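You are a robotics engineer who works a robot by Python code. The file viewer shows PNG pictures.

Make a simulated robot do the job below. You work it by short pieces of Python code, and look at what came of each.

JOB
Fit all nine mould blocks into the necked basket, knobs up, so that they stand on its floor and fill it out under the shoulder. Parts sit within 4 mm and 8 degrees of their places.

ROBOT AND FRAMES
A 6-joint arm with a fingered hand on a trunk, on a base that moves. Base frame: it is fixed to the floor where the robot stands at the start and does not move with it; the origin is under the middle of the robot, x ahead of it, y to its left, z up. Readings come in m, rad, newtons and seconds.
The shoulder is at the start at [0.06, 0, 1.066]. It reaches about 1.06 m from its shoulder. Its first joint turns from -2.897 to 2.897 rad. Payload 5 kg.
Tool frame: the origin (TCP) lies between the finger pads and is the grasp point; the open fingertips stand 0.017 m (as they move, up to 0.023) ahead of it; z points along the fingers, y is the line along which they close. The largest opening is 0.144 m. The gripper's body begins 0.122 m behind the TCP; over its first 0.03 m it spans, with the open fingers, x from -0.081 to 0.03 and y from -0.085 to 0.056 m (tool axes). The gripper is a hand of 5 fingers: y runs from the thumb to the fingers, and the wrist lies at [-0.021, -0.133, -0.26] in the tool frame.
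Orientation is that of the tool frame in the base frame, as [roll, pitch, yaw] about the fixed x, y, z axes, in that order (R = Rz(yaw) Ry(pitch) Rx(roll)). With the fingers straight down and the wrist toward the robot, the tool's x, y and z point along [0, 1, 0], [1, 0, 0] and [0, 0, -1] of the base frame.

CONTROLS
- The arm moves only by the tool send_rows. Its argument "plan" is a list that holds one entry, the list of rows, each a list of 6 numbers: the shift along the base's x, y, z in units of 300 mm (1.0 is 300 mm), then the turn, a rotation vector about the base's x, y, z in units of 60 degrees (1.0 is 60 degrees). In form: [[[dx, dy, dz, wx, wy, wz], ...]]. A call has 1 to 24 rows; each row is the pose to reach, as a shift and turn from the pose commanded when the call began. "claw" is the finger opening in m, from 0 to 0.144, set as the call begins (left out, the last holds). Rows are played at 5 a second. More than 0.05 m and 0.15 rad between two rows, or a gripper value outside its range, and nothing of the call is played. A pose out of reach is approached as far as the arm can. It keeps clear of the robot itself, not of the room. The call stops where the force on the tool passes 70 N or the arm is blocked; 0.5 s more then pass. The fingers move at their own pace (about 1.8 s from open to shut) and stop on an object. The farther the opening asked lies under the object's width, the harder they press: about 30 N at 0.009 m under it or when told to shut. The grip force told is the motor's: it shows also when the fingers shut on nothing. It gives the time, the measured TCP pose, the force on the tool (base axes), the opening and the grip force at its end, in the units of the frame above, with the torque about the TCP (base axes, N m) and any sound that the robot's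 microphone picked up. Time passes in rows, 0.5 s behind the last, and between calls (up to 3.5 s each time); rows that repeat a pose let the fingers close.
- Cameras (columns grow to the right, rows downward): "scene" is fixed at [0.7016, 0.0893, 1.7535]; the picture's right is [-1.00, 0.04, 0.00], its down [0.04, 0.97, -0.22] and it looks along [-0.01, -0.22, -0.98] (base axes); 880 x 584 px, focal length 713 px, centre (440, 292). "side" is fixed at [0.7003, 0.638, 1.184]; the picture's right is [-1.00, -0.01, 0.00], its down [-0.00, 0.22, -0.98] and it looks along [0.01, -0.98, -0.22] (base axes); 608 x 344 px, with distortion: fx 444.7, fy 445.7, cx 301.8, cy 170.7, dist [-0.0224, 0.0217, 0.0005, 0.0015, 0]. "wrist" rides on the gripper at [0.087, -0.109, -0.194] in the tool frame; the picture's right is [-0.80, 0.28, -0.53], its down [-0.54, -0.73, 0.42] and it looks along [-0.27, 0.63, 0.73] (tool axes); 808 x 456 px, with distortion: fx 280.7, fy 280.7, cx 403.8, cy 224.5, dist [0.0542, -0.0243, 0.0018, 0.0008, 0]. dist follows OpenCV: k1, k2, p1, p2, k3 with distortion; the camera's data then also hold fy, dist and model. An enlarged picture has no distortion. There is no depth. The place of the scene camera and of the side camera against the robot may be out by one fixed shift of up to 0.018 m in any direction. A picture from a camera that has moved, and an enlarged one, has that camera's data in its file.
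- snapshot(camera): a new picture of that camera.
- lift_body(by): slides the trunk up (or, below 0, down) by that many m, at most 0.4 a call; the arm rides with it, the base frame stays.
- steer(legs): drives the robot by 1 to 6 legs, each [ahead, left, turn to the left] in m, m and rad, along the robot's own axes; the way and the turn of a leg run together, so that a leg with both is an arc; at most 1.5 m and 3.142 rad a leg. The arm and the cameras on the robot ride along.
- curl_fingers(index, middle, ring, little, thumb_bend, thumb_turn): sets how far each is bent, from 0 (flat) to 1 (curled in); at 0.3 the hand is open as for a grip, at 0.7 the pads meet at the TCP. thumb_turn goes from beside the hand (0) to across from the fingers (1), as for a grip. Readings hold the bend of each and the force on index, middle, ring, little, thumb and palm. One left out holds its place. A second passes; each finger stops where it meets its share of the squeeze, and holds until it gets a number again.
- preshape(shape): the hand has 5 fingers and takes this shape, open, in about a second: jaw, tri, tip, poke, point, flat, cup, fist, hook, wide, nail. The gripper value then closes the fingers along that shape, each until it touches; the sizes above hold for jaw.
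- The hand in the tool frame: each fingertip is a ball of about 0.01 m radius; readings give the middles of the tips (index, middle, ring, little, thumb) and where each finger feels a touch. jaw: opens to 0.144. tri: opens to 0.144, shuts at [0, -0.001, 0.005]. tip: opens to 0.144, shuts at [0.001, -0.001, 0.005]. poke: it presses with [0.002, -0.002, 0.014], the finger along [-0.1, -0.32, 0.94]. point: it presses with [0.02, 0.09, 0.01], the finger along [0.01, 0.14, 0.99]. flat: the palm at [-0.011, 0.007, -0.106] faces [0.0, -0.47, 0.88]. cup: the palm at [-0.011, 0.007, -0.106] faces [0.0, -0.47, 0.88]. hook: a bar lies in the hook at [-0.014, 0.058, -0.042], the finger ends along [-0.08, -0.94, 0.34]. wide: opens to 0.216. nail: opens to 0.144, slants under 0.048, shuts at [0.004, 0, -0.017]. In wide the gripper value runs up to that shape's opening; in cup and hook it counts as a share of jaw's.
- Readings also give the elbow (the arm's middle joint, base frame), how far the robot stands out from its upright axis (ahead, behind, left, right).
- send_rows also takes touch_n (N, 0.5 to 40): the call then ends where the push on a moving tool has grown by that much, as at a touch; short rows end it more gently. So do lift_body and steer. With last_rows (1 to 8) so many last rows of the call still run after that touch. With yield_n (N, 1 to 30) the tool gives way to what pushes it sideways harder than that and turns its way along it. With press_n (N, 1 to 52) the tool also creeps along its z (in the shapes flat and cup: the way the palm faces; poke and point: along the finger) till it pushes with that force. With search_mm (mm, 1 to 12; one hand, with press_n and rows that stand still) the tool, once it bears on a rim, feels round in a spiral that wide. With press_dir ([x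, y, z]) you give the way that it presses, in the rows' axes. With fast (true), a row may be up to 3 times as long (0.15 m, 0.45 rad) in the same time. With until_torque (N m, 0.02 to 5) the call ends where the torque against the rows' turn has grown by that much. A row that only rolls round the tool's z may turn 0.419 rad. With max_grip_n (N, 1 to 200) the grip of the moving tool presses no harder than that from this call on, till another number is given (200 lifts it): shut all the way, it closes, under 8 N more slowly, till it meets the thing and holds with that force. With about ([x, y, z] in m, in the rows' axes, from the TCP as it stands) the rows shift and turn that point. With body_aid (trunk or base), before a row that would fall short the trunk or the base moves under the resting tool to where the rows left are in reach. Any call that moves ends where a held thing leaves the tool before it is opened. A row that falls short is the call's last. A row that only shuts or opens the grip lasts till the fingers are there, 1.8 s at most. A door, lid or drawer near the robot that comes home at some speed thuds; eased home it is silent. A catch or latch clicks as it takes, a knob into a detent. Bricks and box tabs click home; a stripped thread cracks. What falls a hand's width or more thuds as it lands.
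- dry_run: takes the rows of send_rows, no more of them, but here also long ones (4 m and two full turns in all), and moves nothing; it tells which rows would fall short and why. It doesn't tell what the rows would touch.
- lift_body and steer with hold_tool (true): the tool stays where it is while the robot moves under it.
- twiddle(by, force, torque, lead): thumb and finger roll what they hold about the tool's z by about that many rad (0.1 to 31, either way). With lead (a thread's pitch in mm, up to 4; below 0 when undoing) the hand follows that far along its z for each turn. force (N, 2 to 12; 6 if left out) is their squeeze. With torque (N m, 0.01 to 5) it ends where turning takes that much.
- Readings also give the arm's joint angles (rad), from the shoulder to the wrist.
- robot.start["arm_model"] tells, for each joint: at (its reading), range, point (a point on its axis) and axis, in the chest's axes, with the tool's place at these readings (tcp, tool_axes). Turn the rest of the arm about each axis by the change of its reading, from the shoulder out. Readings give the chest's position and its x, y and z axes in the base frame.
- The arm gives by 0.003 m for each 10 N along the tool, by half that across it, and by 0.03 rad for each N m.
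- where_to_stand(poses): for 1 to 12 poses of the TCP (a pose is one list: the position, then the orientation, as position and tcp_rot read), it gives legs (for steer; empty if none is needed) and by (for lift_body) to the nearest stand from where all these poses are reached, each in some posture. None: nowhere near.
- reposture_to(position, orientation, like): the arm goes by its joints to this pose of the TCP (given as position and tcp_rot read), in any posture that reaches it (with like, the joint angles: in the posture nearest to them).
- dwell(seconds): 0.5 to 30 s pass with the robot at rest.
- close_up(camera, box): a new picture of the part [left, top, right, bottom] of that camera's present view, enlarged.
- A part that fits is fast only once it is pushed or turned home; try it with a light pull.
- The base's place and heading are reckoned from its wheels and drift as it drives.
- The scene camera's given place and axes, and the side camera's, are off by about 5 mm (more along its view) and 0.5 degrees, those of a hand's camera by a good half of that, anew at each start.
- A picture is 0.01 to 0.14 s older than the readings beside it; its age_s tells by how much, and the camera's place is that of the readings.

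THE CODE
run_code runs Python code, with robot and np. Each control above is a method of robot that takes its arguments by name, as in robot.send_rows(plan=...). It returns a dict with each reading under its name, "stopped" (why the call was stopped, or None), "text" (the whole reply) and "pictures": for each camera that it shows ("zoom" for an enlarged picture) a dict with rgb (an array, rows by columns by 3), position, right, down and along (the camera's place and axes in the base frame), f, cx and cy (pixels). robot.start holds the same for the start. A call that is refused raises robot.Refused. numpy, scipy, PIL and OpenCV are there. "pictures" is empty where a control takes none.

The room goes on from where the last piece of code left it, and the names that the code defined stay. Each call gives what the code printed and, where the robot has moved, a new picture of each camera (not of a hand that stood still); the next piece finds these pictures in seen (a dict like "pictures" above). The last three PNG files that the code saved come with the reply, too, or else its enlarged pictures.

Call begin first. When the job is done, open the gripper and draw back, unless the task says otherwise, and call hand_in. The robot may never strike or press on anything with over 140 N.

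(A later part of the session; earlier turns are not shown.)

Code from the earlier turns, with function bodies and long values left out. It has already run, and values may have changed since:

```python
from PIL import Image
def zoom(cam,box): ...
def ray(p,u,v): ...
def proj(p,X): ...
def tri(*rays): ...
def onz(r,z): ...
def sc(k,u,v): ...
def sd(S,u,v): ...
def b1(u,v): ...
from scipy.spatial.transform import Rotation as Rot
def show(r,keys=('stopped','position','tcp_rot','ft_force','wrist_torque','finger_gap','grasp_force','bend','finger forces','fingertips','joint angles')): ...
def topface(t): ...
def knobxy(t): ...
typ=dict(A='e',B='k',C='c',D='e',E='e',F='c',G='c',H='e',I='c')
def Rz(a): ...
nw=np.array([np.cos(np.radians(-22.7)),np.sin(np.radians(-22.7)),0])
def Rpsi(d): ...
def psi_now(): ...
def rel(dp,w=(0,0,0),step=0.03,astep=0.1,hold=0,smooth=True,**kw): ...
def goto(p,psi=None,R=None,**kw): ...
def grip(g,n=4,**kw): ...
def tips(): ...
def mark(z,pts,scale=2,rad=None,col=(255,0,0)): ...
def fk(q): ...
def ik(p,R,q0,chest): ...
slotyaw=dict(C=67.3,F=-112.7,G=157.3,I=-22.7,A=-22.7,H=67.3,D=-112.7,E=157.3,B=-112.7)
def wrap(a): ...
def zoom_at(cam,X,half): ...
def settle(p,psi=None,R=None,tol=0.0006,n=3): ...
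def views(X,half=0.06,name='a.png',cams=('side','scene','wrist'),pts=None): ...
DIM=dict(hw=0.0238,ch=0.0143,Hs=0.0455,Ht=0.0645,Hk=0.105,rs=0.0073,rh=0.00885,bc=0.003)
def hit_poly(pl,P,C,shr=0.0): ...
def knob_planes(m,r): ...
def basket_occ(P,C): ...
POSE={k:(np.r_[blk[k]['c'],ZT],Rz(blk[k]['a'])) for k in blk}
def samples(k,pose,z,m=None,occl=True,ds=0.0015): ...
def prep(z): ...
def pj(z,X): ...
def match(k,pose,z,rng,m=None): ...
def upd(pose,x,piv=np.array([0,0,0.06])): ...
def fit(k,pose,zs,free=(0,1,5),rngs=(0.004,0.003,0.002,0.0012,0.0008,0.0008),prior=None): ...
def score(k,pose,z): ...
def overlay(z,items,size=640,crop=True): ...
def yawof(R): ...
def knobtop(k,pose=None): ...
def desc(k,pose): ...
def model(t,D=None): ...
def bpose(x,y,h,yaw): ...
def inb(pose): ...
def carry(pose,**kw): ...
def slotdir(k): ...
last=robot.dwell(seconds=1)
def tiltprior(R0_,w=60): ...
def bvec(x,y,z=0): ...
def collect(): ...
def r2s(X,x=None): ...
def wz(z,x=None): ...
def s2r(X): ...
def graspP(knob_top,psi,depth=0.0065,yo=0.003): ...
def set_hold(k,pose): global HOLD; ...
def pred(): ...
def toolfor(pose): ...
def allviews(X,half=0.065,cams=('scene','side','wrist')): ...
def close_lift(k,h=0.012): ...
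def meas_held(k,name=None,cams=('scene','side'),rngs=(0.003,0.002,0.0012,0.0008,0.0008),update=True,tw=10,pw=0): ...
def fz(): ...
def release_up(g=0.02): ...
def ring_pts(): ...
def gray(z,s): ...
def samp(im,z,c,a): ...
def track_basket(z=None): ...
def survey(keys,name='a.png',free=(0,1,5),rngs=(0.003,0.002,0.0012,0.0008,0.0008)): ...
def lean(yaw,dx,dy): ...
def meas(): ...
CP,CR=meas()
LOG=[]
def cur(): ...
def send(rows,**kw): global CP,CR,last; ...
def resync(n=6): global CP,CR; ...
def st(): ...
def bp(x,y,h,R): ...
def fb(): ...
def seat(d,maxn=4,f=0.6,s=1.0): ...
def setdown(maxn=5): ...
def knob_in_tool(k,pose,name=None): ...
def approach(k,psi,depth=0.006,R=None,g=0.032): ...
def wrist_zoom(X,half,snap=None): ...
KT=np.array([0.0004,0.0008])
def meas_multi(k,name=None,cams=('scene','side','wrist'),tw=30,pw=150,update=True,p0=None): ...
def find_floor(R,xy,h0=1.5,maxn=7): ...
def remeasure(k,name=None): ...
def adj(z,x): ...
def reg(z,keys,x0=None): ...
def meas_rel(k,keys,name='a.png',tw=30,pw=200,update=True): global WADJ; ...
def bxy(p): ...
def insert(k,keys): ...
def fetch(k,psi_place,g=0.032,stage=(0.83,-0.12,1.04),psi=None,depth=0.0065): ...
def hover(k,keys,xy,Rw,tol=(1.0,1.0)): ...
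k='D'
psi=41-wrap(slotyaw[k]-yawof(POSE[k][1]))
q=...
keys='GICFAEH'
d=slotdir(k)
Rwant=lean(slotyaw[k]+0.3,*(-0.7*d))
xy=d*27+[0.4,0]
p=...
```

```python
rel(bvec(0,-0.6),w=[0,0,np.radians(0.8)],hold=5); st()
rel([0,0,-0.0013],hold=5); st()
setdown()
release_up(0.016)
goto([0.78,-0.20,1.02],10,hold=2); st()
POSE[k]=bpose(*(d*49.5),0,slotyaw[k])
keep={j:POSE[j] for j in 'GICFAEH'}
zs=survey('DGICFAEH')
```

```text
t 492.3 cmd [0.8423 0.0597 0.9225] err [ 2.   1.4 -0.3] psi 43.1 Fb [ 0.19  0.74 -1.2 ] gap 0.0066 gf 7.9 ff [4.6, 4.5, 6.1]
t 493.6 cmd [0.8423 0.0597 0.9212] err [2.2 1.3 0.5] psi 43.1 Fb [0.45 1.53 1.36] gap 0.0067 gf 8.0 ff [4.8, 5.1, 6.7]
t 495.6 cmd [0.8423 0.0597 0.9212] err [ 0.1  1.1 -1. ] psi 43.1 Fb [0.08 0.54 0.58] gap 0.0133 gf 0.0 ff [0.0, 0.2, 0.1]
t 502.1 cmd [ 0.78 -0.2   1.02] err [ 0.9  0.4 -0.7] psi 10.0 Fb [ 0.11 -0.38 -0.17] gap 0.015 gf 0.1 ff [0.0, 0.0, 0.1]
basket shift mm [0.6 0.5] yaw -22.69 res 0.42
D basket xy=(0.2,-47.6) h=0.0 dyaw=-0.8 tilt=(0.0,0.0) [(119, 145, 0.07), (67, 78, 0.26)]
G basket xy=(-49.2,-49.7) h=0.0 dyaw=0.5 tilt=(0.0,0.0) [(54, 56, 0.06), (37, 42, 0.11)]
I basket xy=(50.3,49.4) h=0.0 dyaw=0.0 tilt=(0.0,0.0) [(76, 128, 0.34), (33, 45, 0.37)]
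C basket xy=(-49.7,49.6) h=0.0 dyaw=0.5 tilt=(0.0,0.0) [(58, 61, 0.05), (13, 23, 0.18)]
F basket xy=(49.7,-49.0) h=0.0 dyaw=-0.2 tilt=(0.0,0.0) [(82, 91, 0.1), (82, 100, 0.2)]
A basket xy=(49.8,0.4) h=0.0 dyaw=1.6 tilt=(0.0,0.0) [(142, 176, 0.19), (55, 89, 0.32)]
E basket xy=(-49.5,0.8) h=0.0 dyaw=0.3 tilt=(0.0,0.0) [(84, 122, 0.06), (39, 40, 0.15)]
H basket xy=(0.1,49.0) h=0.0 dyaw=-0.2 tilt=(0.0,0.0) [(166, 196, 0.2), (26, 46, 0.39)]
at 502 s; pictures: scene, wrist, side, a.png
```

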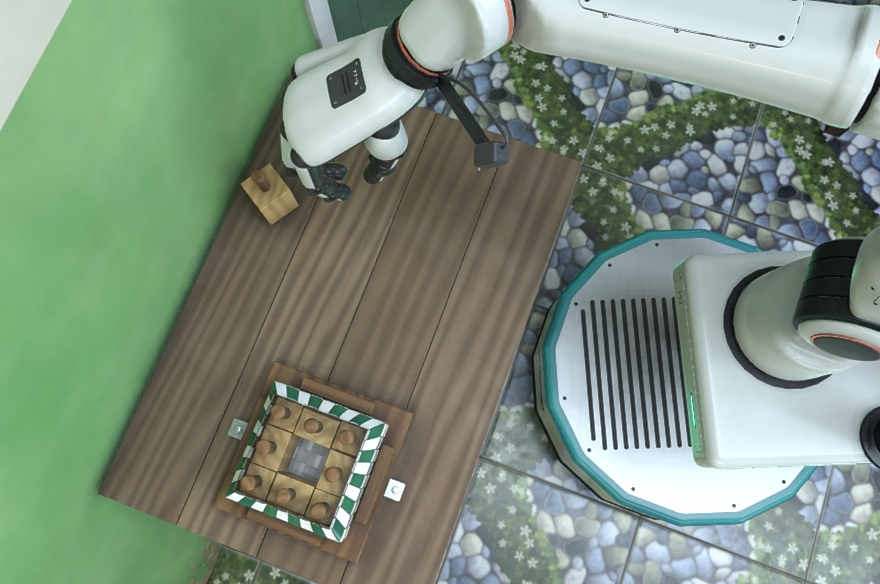

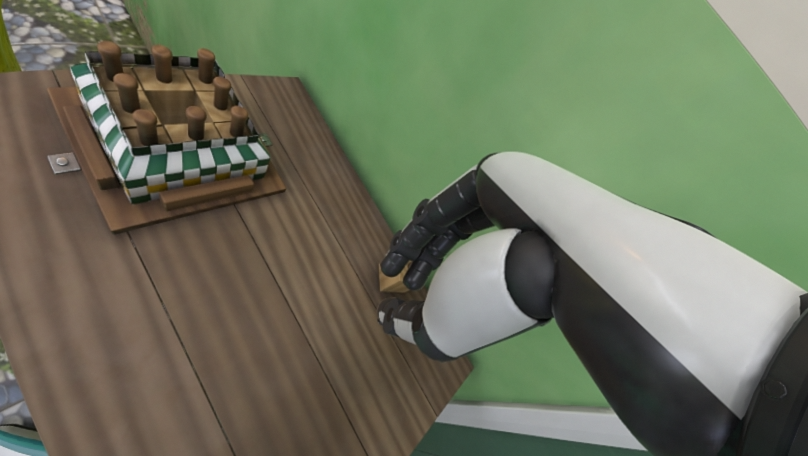

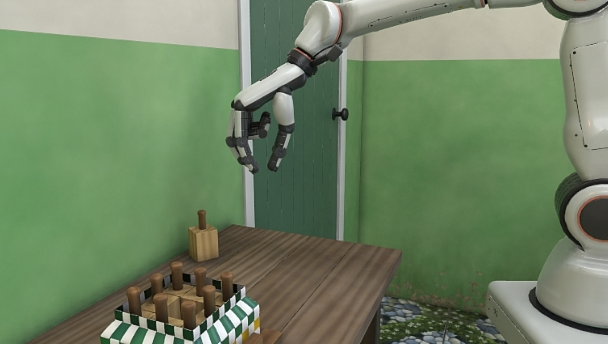

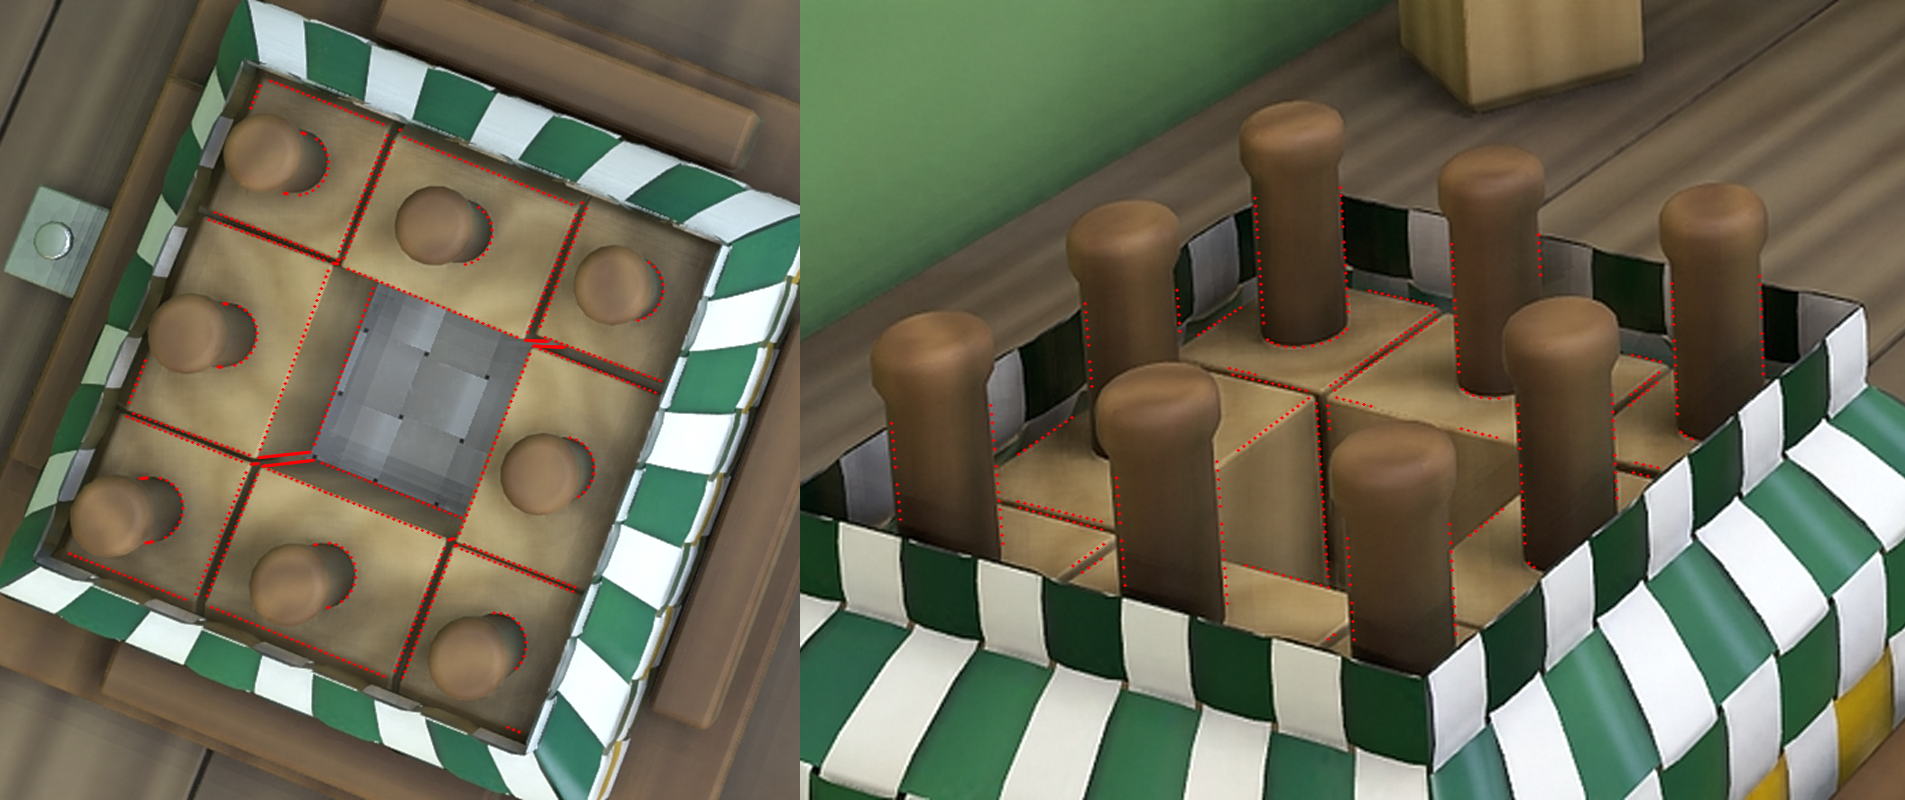

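```python
POSE['A']=keep['A']; POSE['I']=bpose(50.2,49.5,0,slotyaw['I']+0.2)
print((np.mean(LOG[-25:],0)*1e3).round(1))
KD=0.0065
def knob_in_tool(k,pose,name=None):
    zs=allviews(pose[0]+[0,0,0.05],0.065,('wrist',))
    p,info=fit(k,pose,zs,free=(0,1),rngs=(0.004,0.003,0.002,0.0012,0.0008))
    P,R=cur(); X=p[0]+p[1]@np.r_[model(typ[k])['kn'],DIM['Hk']-KD]
    if name: Image.fromarray(overlay(zs[0],[(k,p)])).save(name)
    return R.T@(s2r(X)-P),info
k='B'; p,info=remeasure(k); POSE[k]=p
RB=Rpsi(-30)@Rot.from_euler('x',-13,degrees=True).as_matrix(); print(RB[:,2])
q,e=ik(s2r(knobtop(k))-[0,0,0.01],RB,[0.3,0.5,0,1.4,-0.4,0.6,0.2],np.array(last['chest position'])); print(q.round(2),e)
tg=s2r(knobtop(k))-RB@np.array([0,0.0015,0.005])-[0,0,0.018]
goto(tg+[0,0,0.08]-0.04*nw,R=RB,hold=1,claw=0.028)
goto(tg+[0,0,0.045],R=RB,step=0.008,hold=3,touch_n=3); st()
p,info=remeasure(k)
zs=views(knobtop(k)+[0,0,0.03],0.1)
```

```text
[ 0.4  1.4 -0.4  0.6  0.6  0.4]
B t=[ 0.9227 -0.269   0.7882] yaw=-144.5 tilt=(0.0,0.0) knob=[ 0.9227 -0.269   0.8932] [(137, 258, 0.34), (268, 341, 0.28)] moved mm 0.8
[ 0.1948 -0.1125 -0.9744]
[ 0.24  0.38  0.    1.71 -0.92  0.34  0.91] 1.126871998459629e-11
t 508.2 cmd [ 0.9188 -0.2529  0.9375] err [-0.1  0.5 -0.6] psi -30.0 Fb [ 0.32 -0.32 -0.22] gap 0.0274 gf 0.0 ff [0.1, 0.0, 0.1]
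B t=[ 0.9227 -0.2689  0.7882] yaw=-144.4 tilt=(0.0,0.0) knob=[ 0.9227 -0.2689  0.8932] [(124, 258, 0.22), (278, 341, 0.23)] moved mm 0.1
at 508 s; pictures: scene, wrist, side, a.png
```

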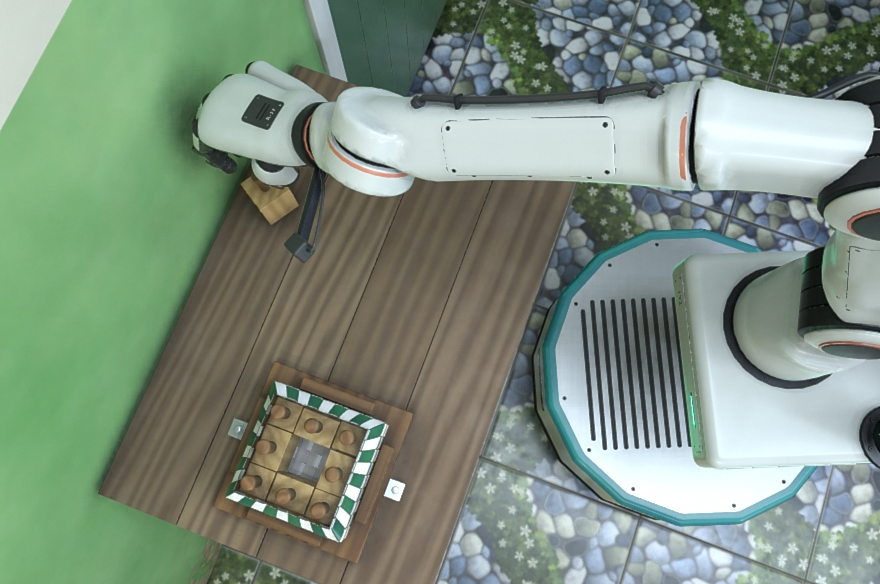

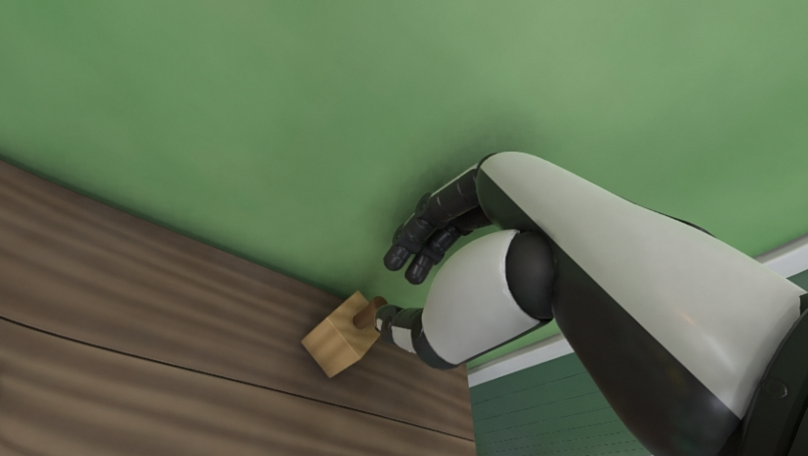

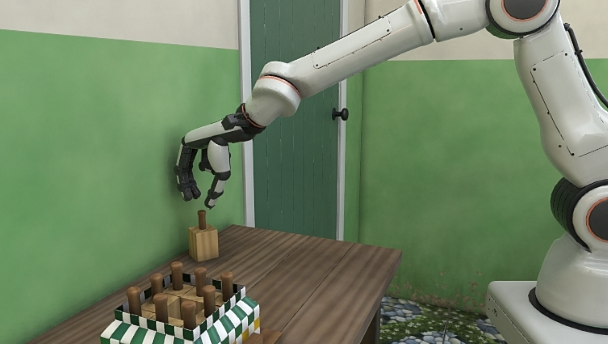

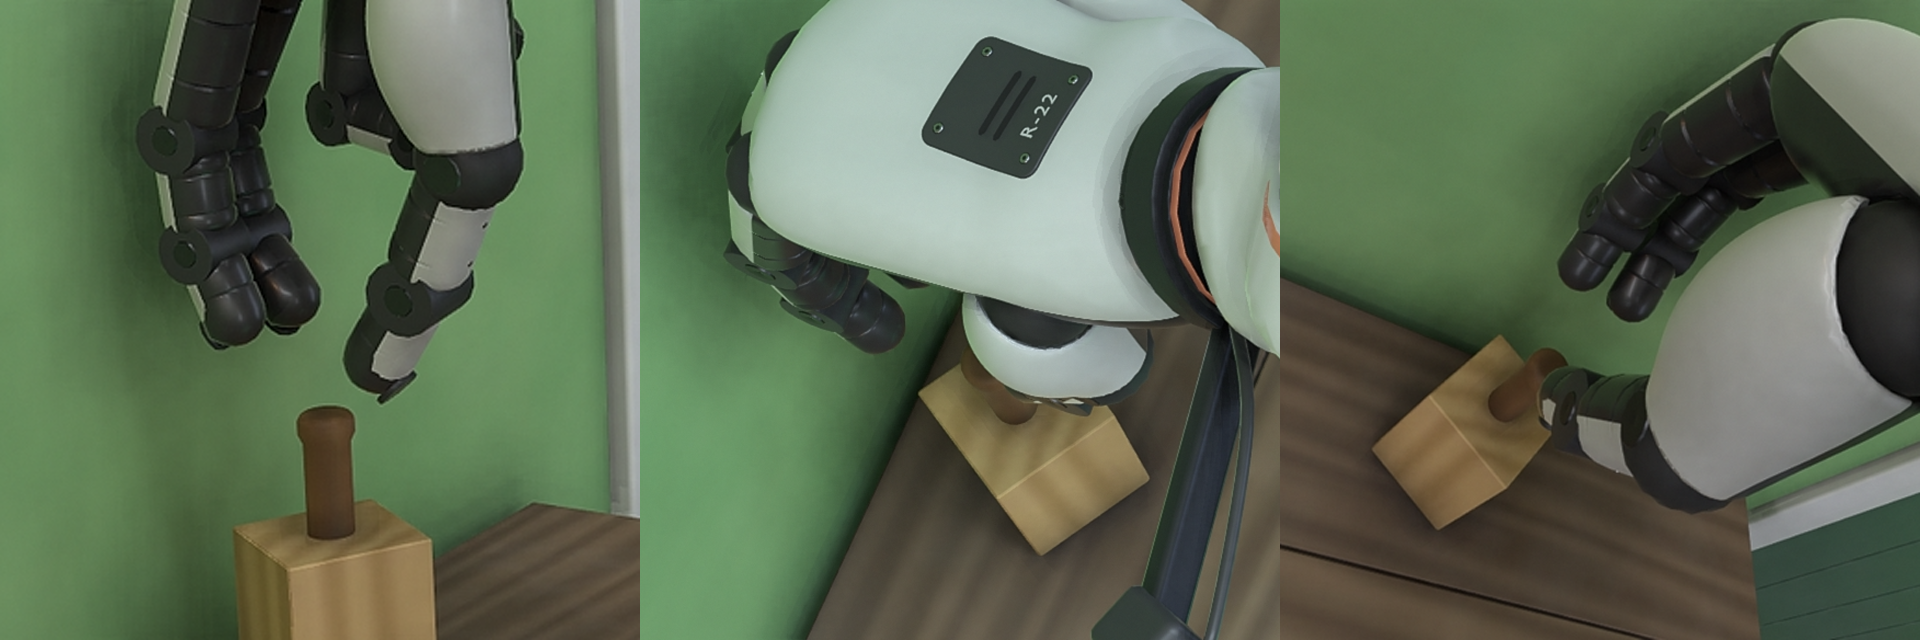

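```python
goto(tg,R=RB,step=0.008,hold=3,touch_n=3); st()
KD=0.018
kt,info=knob_in_tool(k,POSE[k]); print(kt*1e3,info)
e=np.r_[kt[:2]-KT,0]
if np.linalg.norm(e)<0.005: rel(CR@e*[1,1,0],hold=3)
kt,info=knob_in_tool(k,POSE[k]); print(kt*1e3,info)
KD=0.0065
ok=close_lift(k,0.008)
p,info=meas_held(k,'a.png',rngs=(0.005,0.004,0.003,0.002,0.0012,0.0008,0.0008))
```

```text
t 511.0 cmd [ 0.9188 -0.2529  0.8925] err [ 0.3  1.  -0.5] psi -30.0 Fb [-0.13  0.32 -0.05] gap 0.0274 gf 0.0 ff [0.0, 0.0, 0.0]
[-1.959   1.9331  5.0932] [(142, 264, 0.17)]
[0.314  0.0732 4.6648] [(170, 263, 0.24)]
t 514.6 cmd [ 0.9186 -0.2555  0.8925] err [-0.5  0.5  0.4] psi -30.0 Fb [-0.13  0.12 -0.02] gap 0.0047 gf 5.6 ff [3.6, 2.6, 4.7]
[[0.0068, 0.0052, 0.005], [-0.0049, 0.0045, 0.0043], None, None, [-0.0004, -0.0063, 0.006]]
B basket xy=(192.9,-309.9) h=-15.8 dyaw=-29.5 tilt=(-0.3,0.6) [(125, 258, 0.23), (235, 341, 0.11)] knob vs pred mm [ 1.6 -0.   0.8]
t 516.2 cmd [ 0.9186 -0.2555  0.9005] err [0.1 1.2 1. ] psi -30.0 Fb [-0.03  0.09 -0.94] gap 0.0024 gf 8.0 ff [4.8, 3.6, 6.6]
B basket xy=(196.4,-311.6) h=-7.6 dyaw=-25.7 tilt=(-2.5,1.0) [(173, 329, 0.21), (231, 342, 0.14)] knob vs pred mm [-0.9 -0.5  0. ]
at 516 s; pictures: scene, wrist, side, a.png
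```

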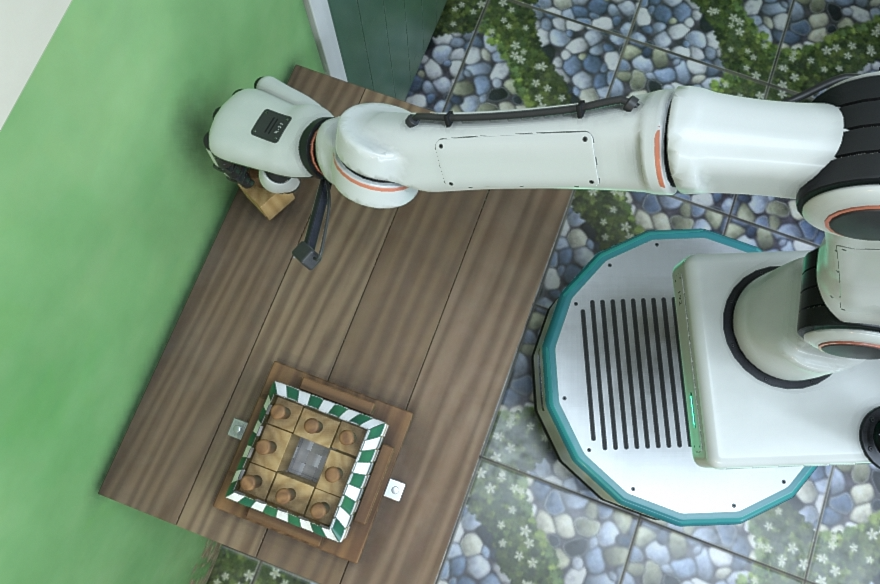

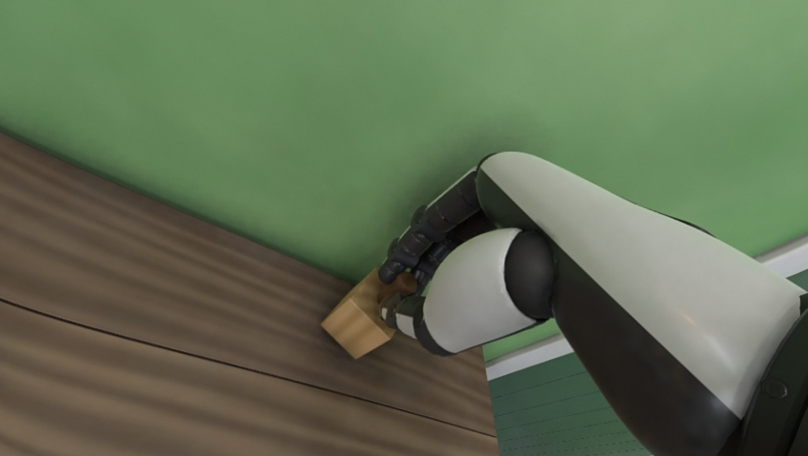

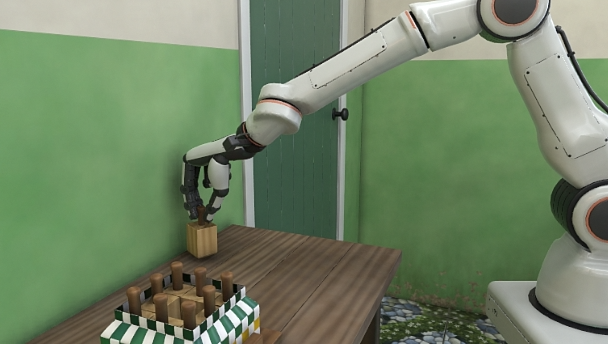

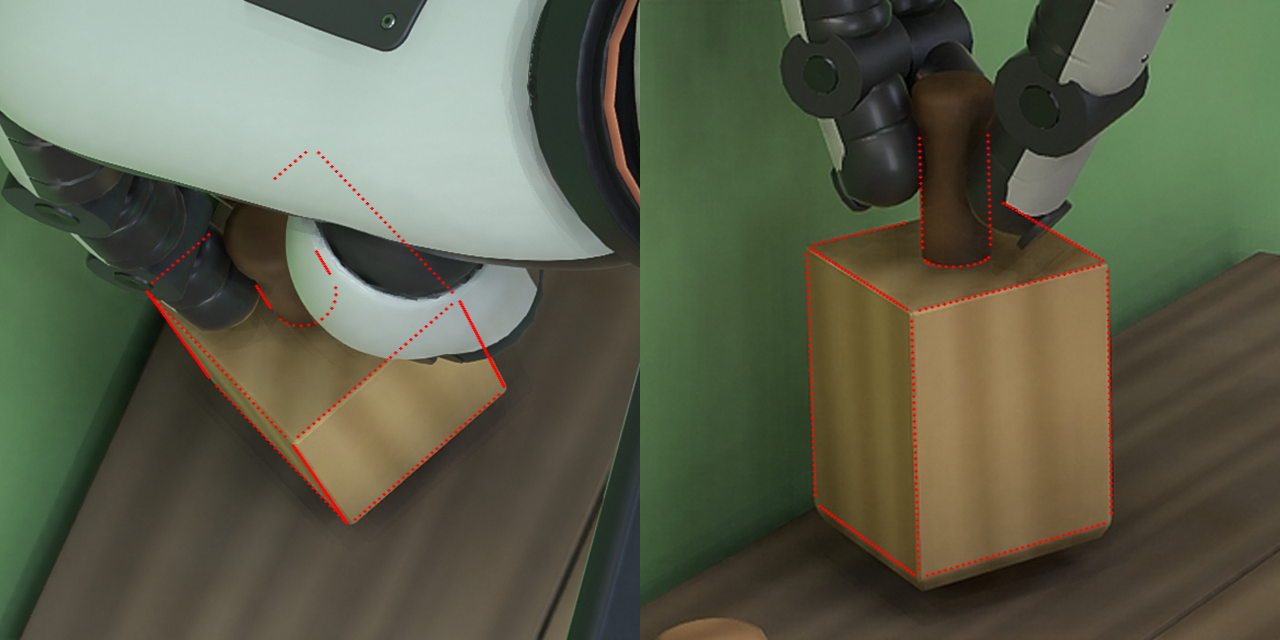

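```python
Rup=Rz(np.radians(yawof(p[1])))
dst=(np.array([0.87,-0.17,0.7888+0.012]),Rup); pt,Rt_=toolfor(dst)
q,e=ik(pt,Rt_,last['joint angles'],np.array(last['chest position'])); print(q.round(2),e)
carry(dst,step=0.012,astep=0.03,hold=3); st()
p,info=meas_held(k)
Rup=Rz(np.radians(yawof(p[1])))
carry((np.array([0.87,-0.17,0.7888+0.002]),Rup),step=0.004,hold=5); st()
setdown(7)
grip(0.03,6); st()
rel([0,0,0.06],step=0.01,hold=1)
POSE[k]=(np.array([0.87,-0.17,0.7888]),Rup)
p,info=remeasure(k,'a.png'); POSE[k]=p
```

```text
[ 0.08  0.2   0.    1.92 -1.04  0.46  1.08] 7.78756333995575e-12
t 519.7 cmd [ 0.8643 -0.1557  0.904 ] err [-0.6  0.4 -0.9] psi -30.1 Fb [-0.25 -0.18 -1.1 ] gap 0.0034 gf 7.9 ff [6.1, 3.6, 7.1]
B basket xy=(103.6,-236.3) h=-3.9 dyaw=-25.5 tilt=(-0.4,-1.3) [(178, 331, 0.22), (230, 301, 0.12)] knob vs pred mm [-1.2  0.4  0. ]
t 521.8 cmd [ 0.8653 -0.1564  0.894 ] err [ 0.4 -0.2  0.1] psi -29.9 Fb [ 0.23  0.02 -1.09] gap 0.0034 gf 8.0 ff [6.1, 3.6, 7.2]
t 523.1 cmd [ 0.8653 -0.1564  0.8933] err [-0.8  1.1  0.5] psi -29.9 Fb [ 0.08 -0.09 -0.8 ] gap 0.002 gf 7.7 ff [6.5, 3.4, 7.4]
t 524.4 cmd [ 0.8653 -0.1564  0.8926] err [-0.5 -0.1 -0.9] psi -29.9 Fb [ 0.17  0.17 -0.34] gap 0.0022 gf 8.3 ff [6.5, 3.4, 7.4]
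t 525.8 cmd [ 0.8653 -0.1564  0.8919] err [-0.5  0.2 -0.7] psi -29.9 Fb [0.97 0.06 1.7 ] gap 0.0022 gf 7.9 ff [6.7, 3.7, 7.5]
t 528.2 cmd [ 0.8653 -0.1564  0.8919] err [-0.2  0.4  0.6] psi -29.9 Fb [0.34 0.13 0.36] gap 0.0281 gf 0.0 ff [0.0, 0.0, 0.0]
B t=[ 0.8722 -0.1707  0.7888] yaw=-139.2 tilt=(0.0,0.0) knob=[ 0.8722 -0.1707  0.8938] [(134, 260, 0.25), (193, 259, 0.15)] moved mm 2.3
at 530 s; pictures: scene, wrist, side, a.png
```

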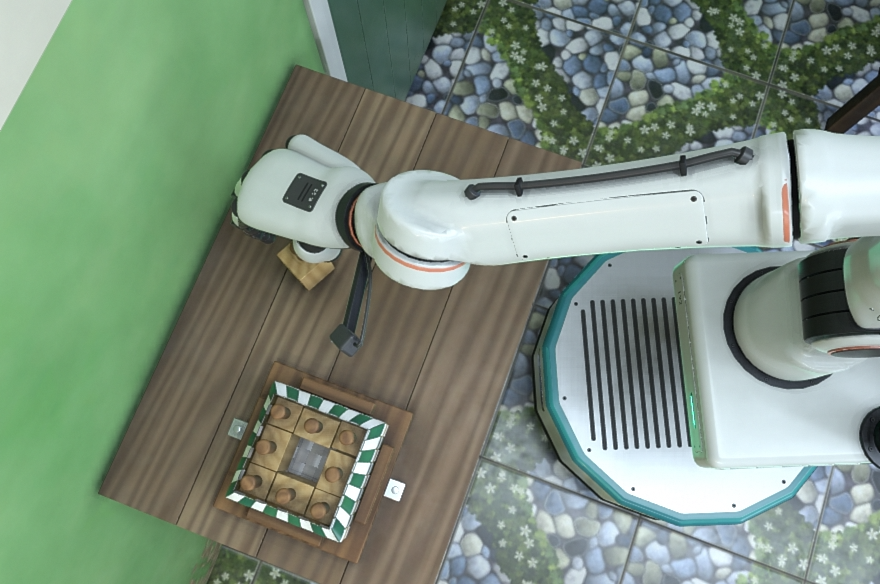

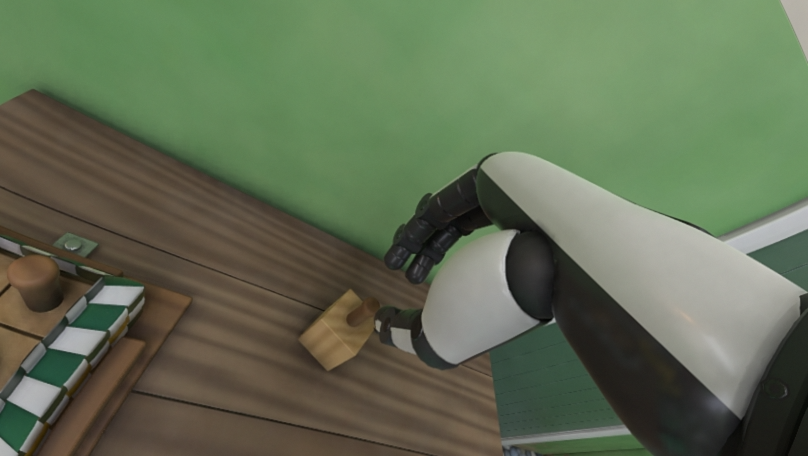

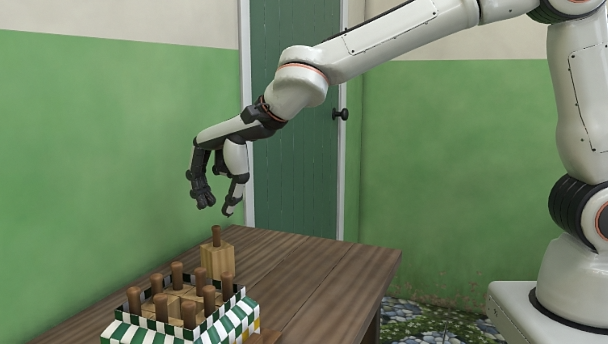

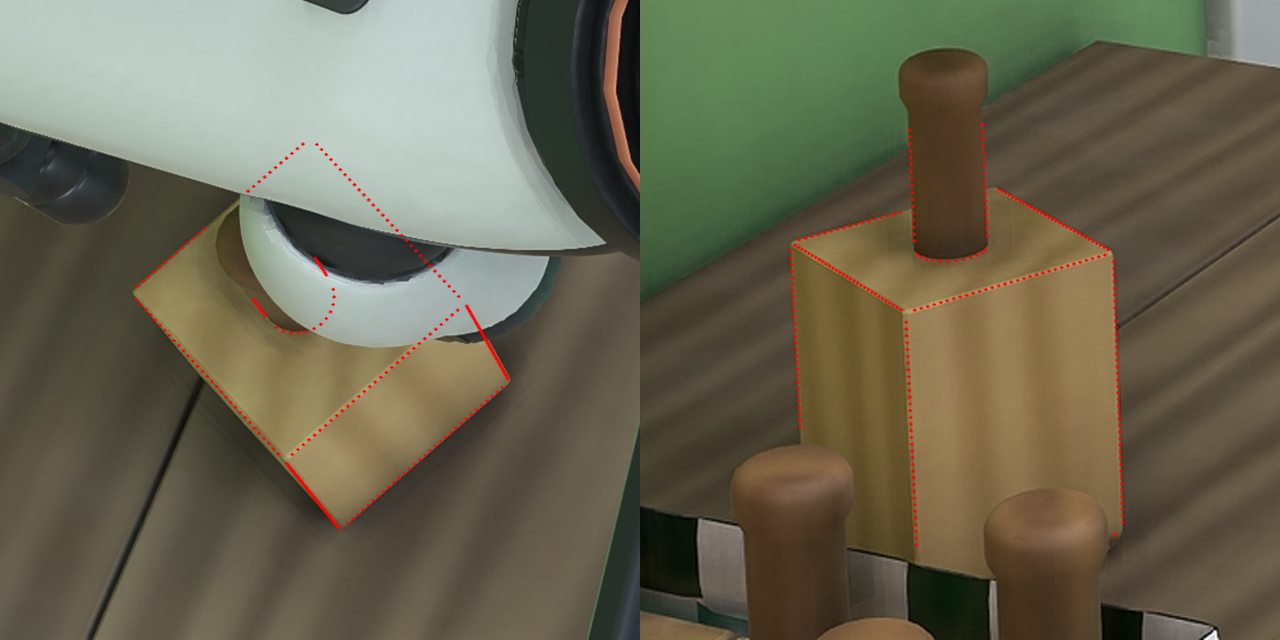

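```python
goto(CP+[-0.01,0,0.03],-20,astep=0.06)
ok=fetch(k,22.3,stage=(0.85,-0.07,1.04),depth=0.006)
```

```text
psi -4.172779587059392
B t=[ 0.8721 -0.1707  0.7888] yaw=-138.7 tilt=(0.0,0.0) knob=[ 0.8721 -0.1707  0.8938] [(189, 259, 0.26), (180, 259, 0.14)] moved mm 0.1
t 536.7 cmd [ 0.8686 -0.156   0.9052] err [0.2 1.1 0.6] psi -4.2 Fb [-0.01 -0.15 -0.16] gap 0.0293 gf 0.0 ff [0.0, 0.0, 0.0]
knob in tool [-2.7616  0.2548  5.4906] [(204, 259, 0.19)]
knob in tool [1.1552 0.8978 5.4932] [(210, 259, 0.18)]
t 540.2 cmd [ 0.8679 -0.1591  0.9052] err [ 0.9  0.6 -0.3] psi -4.2 Fb [-0.   -0.2   0.21] gap 0.0053 gf 5.6 ff [4.5, 2.5, 6.6]
[[0.0078, 0.0073, 0.0065], [-0.0057, 0.0069, 0.0048], None, None, [0.0, -0.0078, 0.0061]]
B basket xy=(107.9,-239.9) h=-15.6 dyaw=-21.1 tilt=(0.7,0.7) [(204, 331, 0.22), (215, 259, 0.12)] knob vs pred mm [ 2.4 -1.5  0.4]
t 541.8 cmd [ 0.8679 -0.1591  0.9172] err [ 0.1  1.2 -0.3] psi -4.2 Fb [ 0.27  0.26 -0.76] gap 0.0063 gf 7.9 ff [7.1, 2.6, 8.4]
t 546.4 cmd [ 0.85 -0.07  1.04] err [ 0.8  1.7 -0.6] psi 22.3 Fb [-0.26  0.07 -0.95] gap 0.0054 gf 8.3 ff [8.1, 3.5, 8.3]
B basket xy=(54.1,-165.5) h=119.5 dyaw=4.3 tilt=(1.6,1.9) [(214, 337, 0.14), (258, 341, 0.15)] knob vs pred mm [-0.   0.2 -0. ]
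at 546 s; pictures: scene, wrist, side, a.png
```

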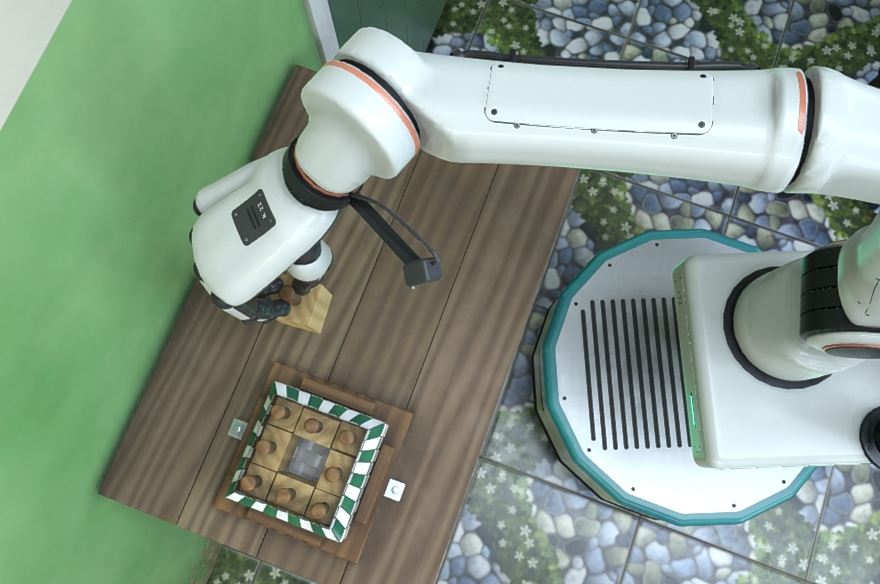

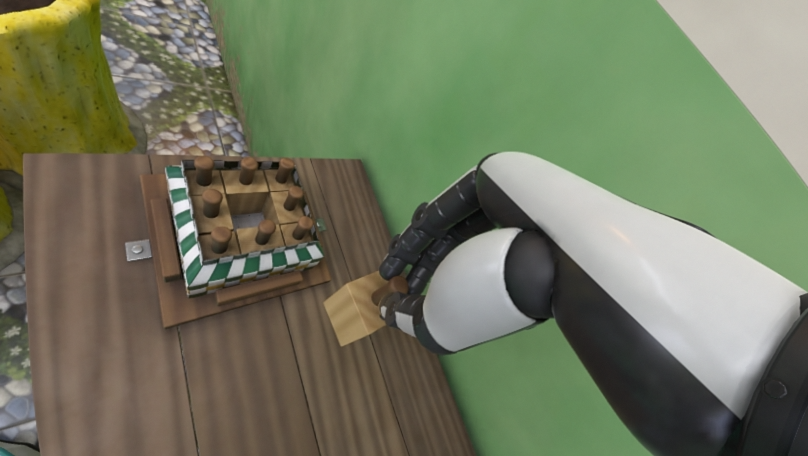

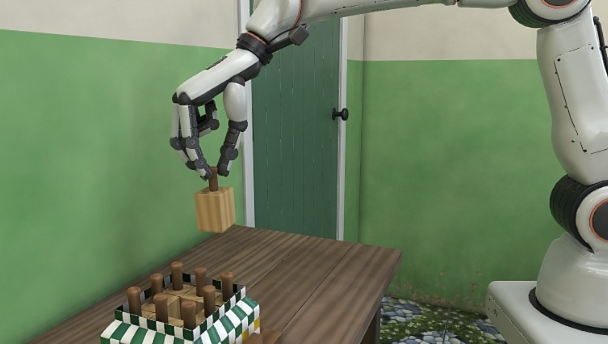

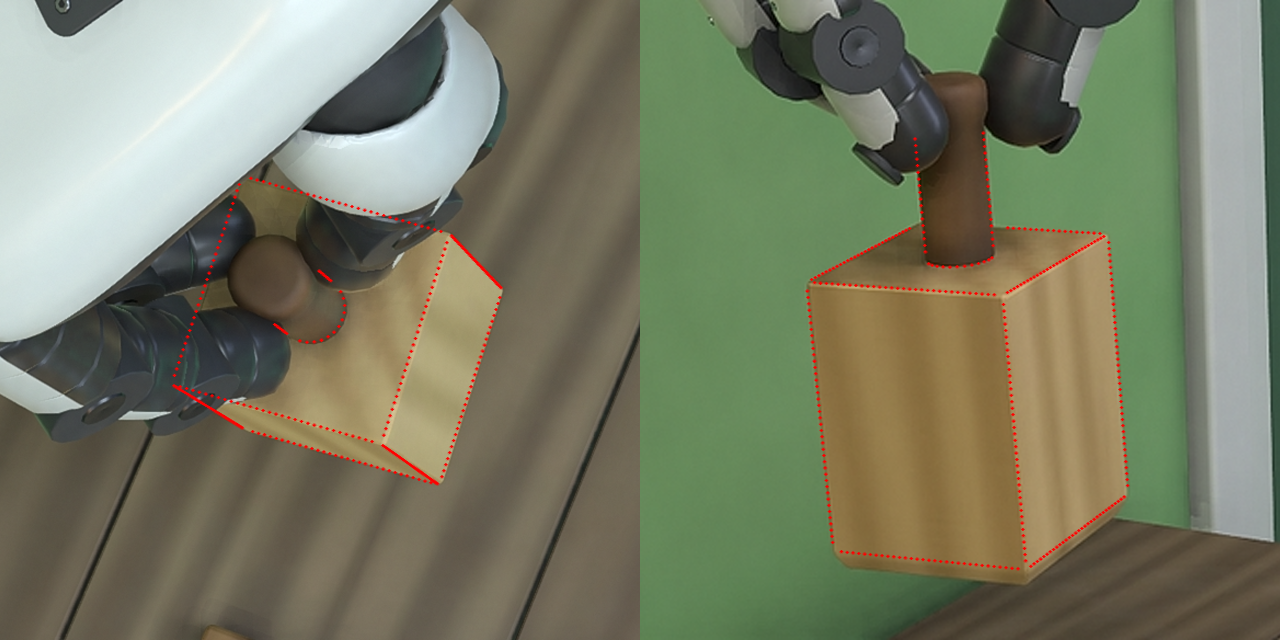

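```python
keys='GICFAEHD'
WADJ=np.array([-1.5,-0.5,0.7,1,1,0])*1e-3
Rwant=lean(slotyaw[k]-0.3,0,0); xy=np.array([0.3,0.6])
p=hover(k,keys,xy,Rwant,tol=(0.8,0.6))
```

```text
B basket xy=(53.5,-166.0) h=121.9 dyaw=-0.2 tilt=(0.1,0.1) [(219, 335, 0.14), (255, 340, 0.13)] knob vs pred mm [-0.3 -0.1  0.3]
t 551.3 cmd [0.8598 0.1023 1.0374] err [ 0.   1.9 -1.3] psi 17.6 Fb [ 0.32  0.08 -0.64] gap 0.0045 gf 7.9 ff [8.6, 4.7, 7.8]
reg [-1.8 -0.9  0.8  1.  -3.6 -1. ] 461 560 0.16
B basket xy=(-2.8,2.4) h=117.1 dyaw=0.5 tilt=(1.2,-0.6) [(259, 339, 0.09), (175, 261, 0.23)] knob vs pred mm [-0.5  1.  -0.9]
t 553.9 cmd [0.8602 0.1012 0.9904] err [ 0.4  2.5 -0.1] psi 16.9 Fb [ 0.09  0.13 -1.09] gap 0.0045 gf 7.6 ff [8.5, 4.7, 7.8]
reg [-1.8 -1.4  0.6 -1.6 -2.3  1.1] 417 503 0.19
B basket xy=(-0.5,0.6) h=70.6 dyaw=-0.3 tilt=(0.4,-0.1) [(205, 251, 0.11), (174, 246, 0.2)] knob vs pred mm [-0.1 -0.2  0.6]
reg [-1.8 -1.4  0.9  0.1 -3.4  3.1] 410 502 0.18
B basket xy=(0.2,1.5) h=69.1 dyaw=-0.3 tilt=(0.1,-0.1) [(194, 248, 0.13), (174, 246, 0.17)] knob vs pred mm [ 0.3  0.6 -0.4]
reg [-1.8 -1.8  1.3 -1.6 -2.6  0. ] 422 507 0.18
B basket xy=(1.0,-0.2) h=69.7 dyaw=-0.6 tilt=(-0.1,0.4) [(192, 250, 0.11), (191, 247, 0.15)] knob vs pred mm [ 0.5 -0.4  0.2]
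at 556 s; pictures: scene, wrist, side, a.png, b.png
```

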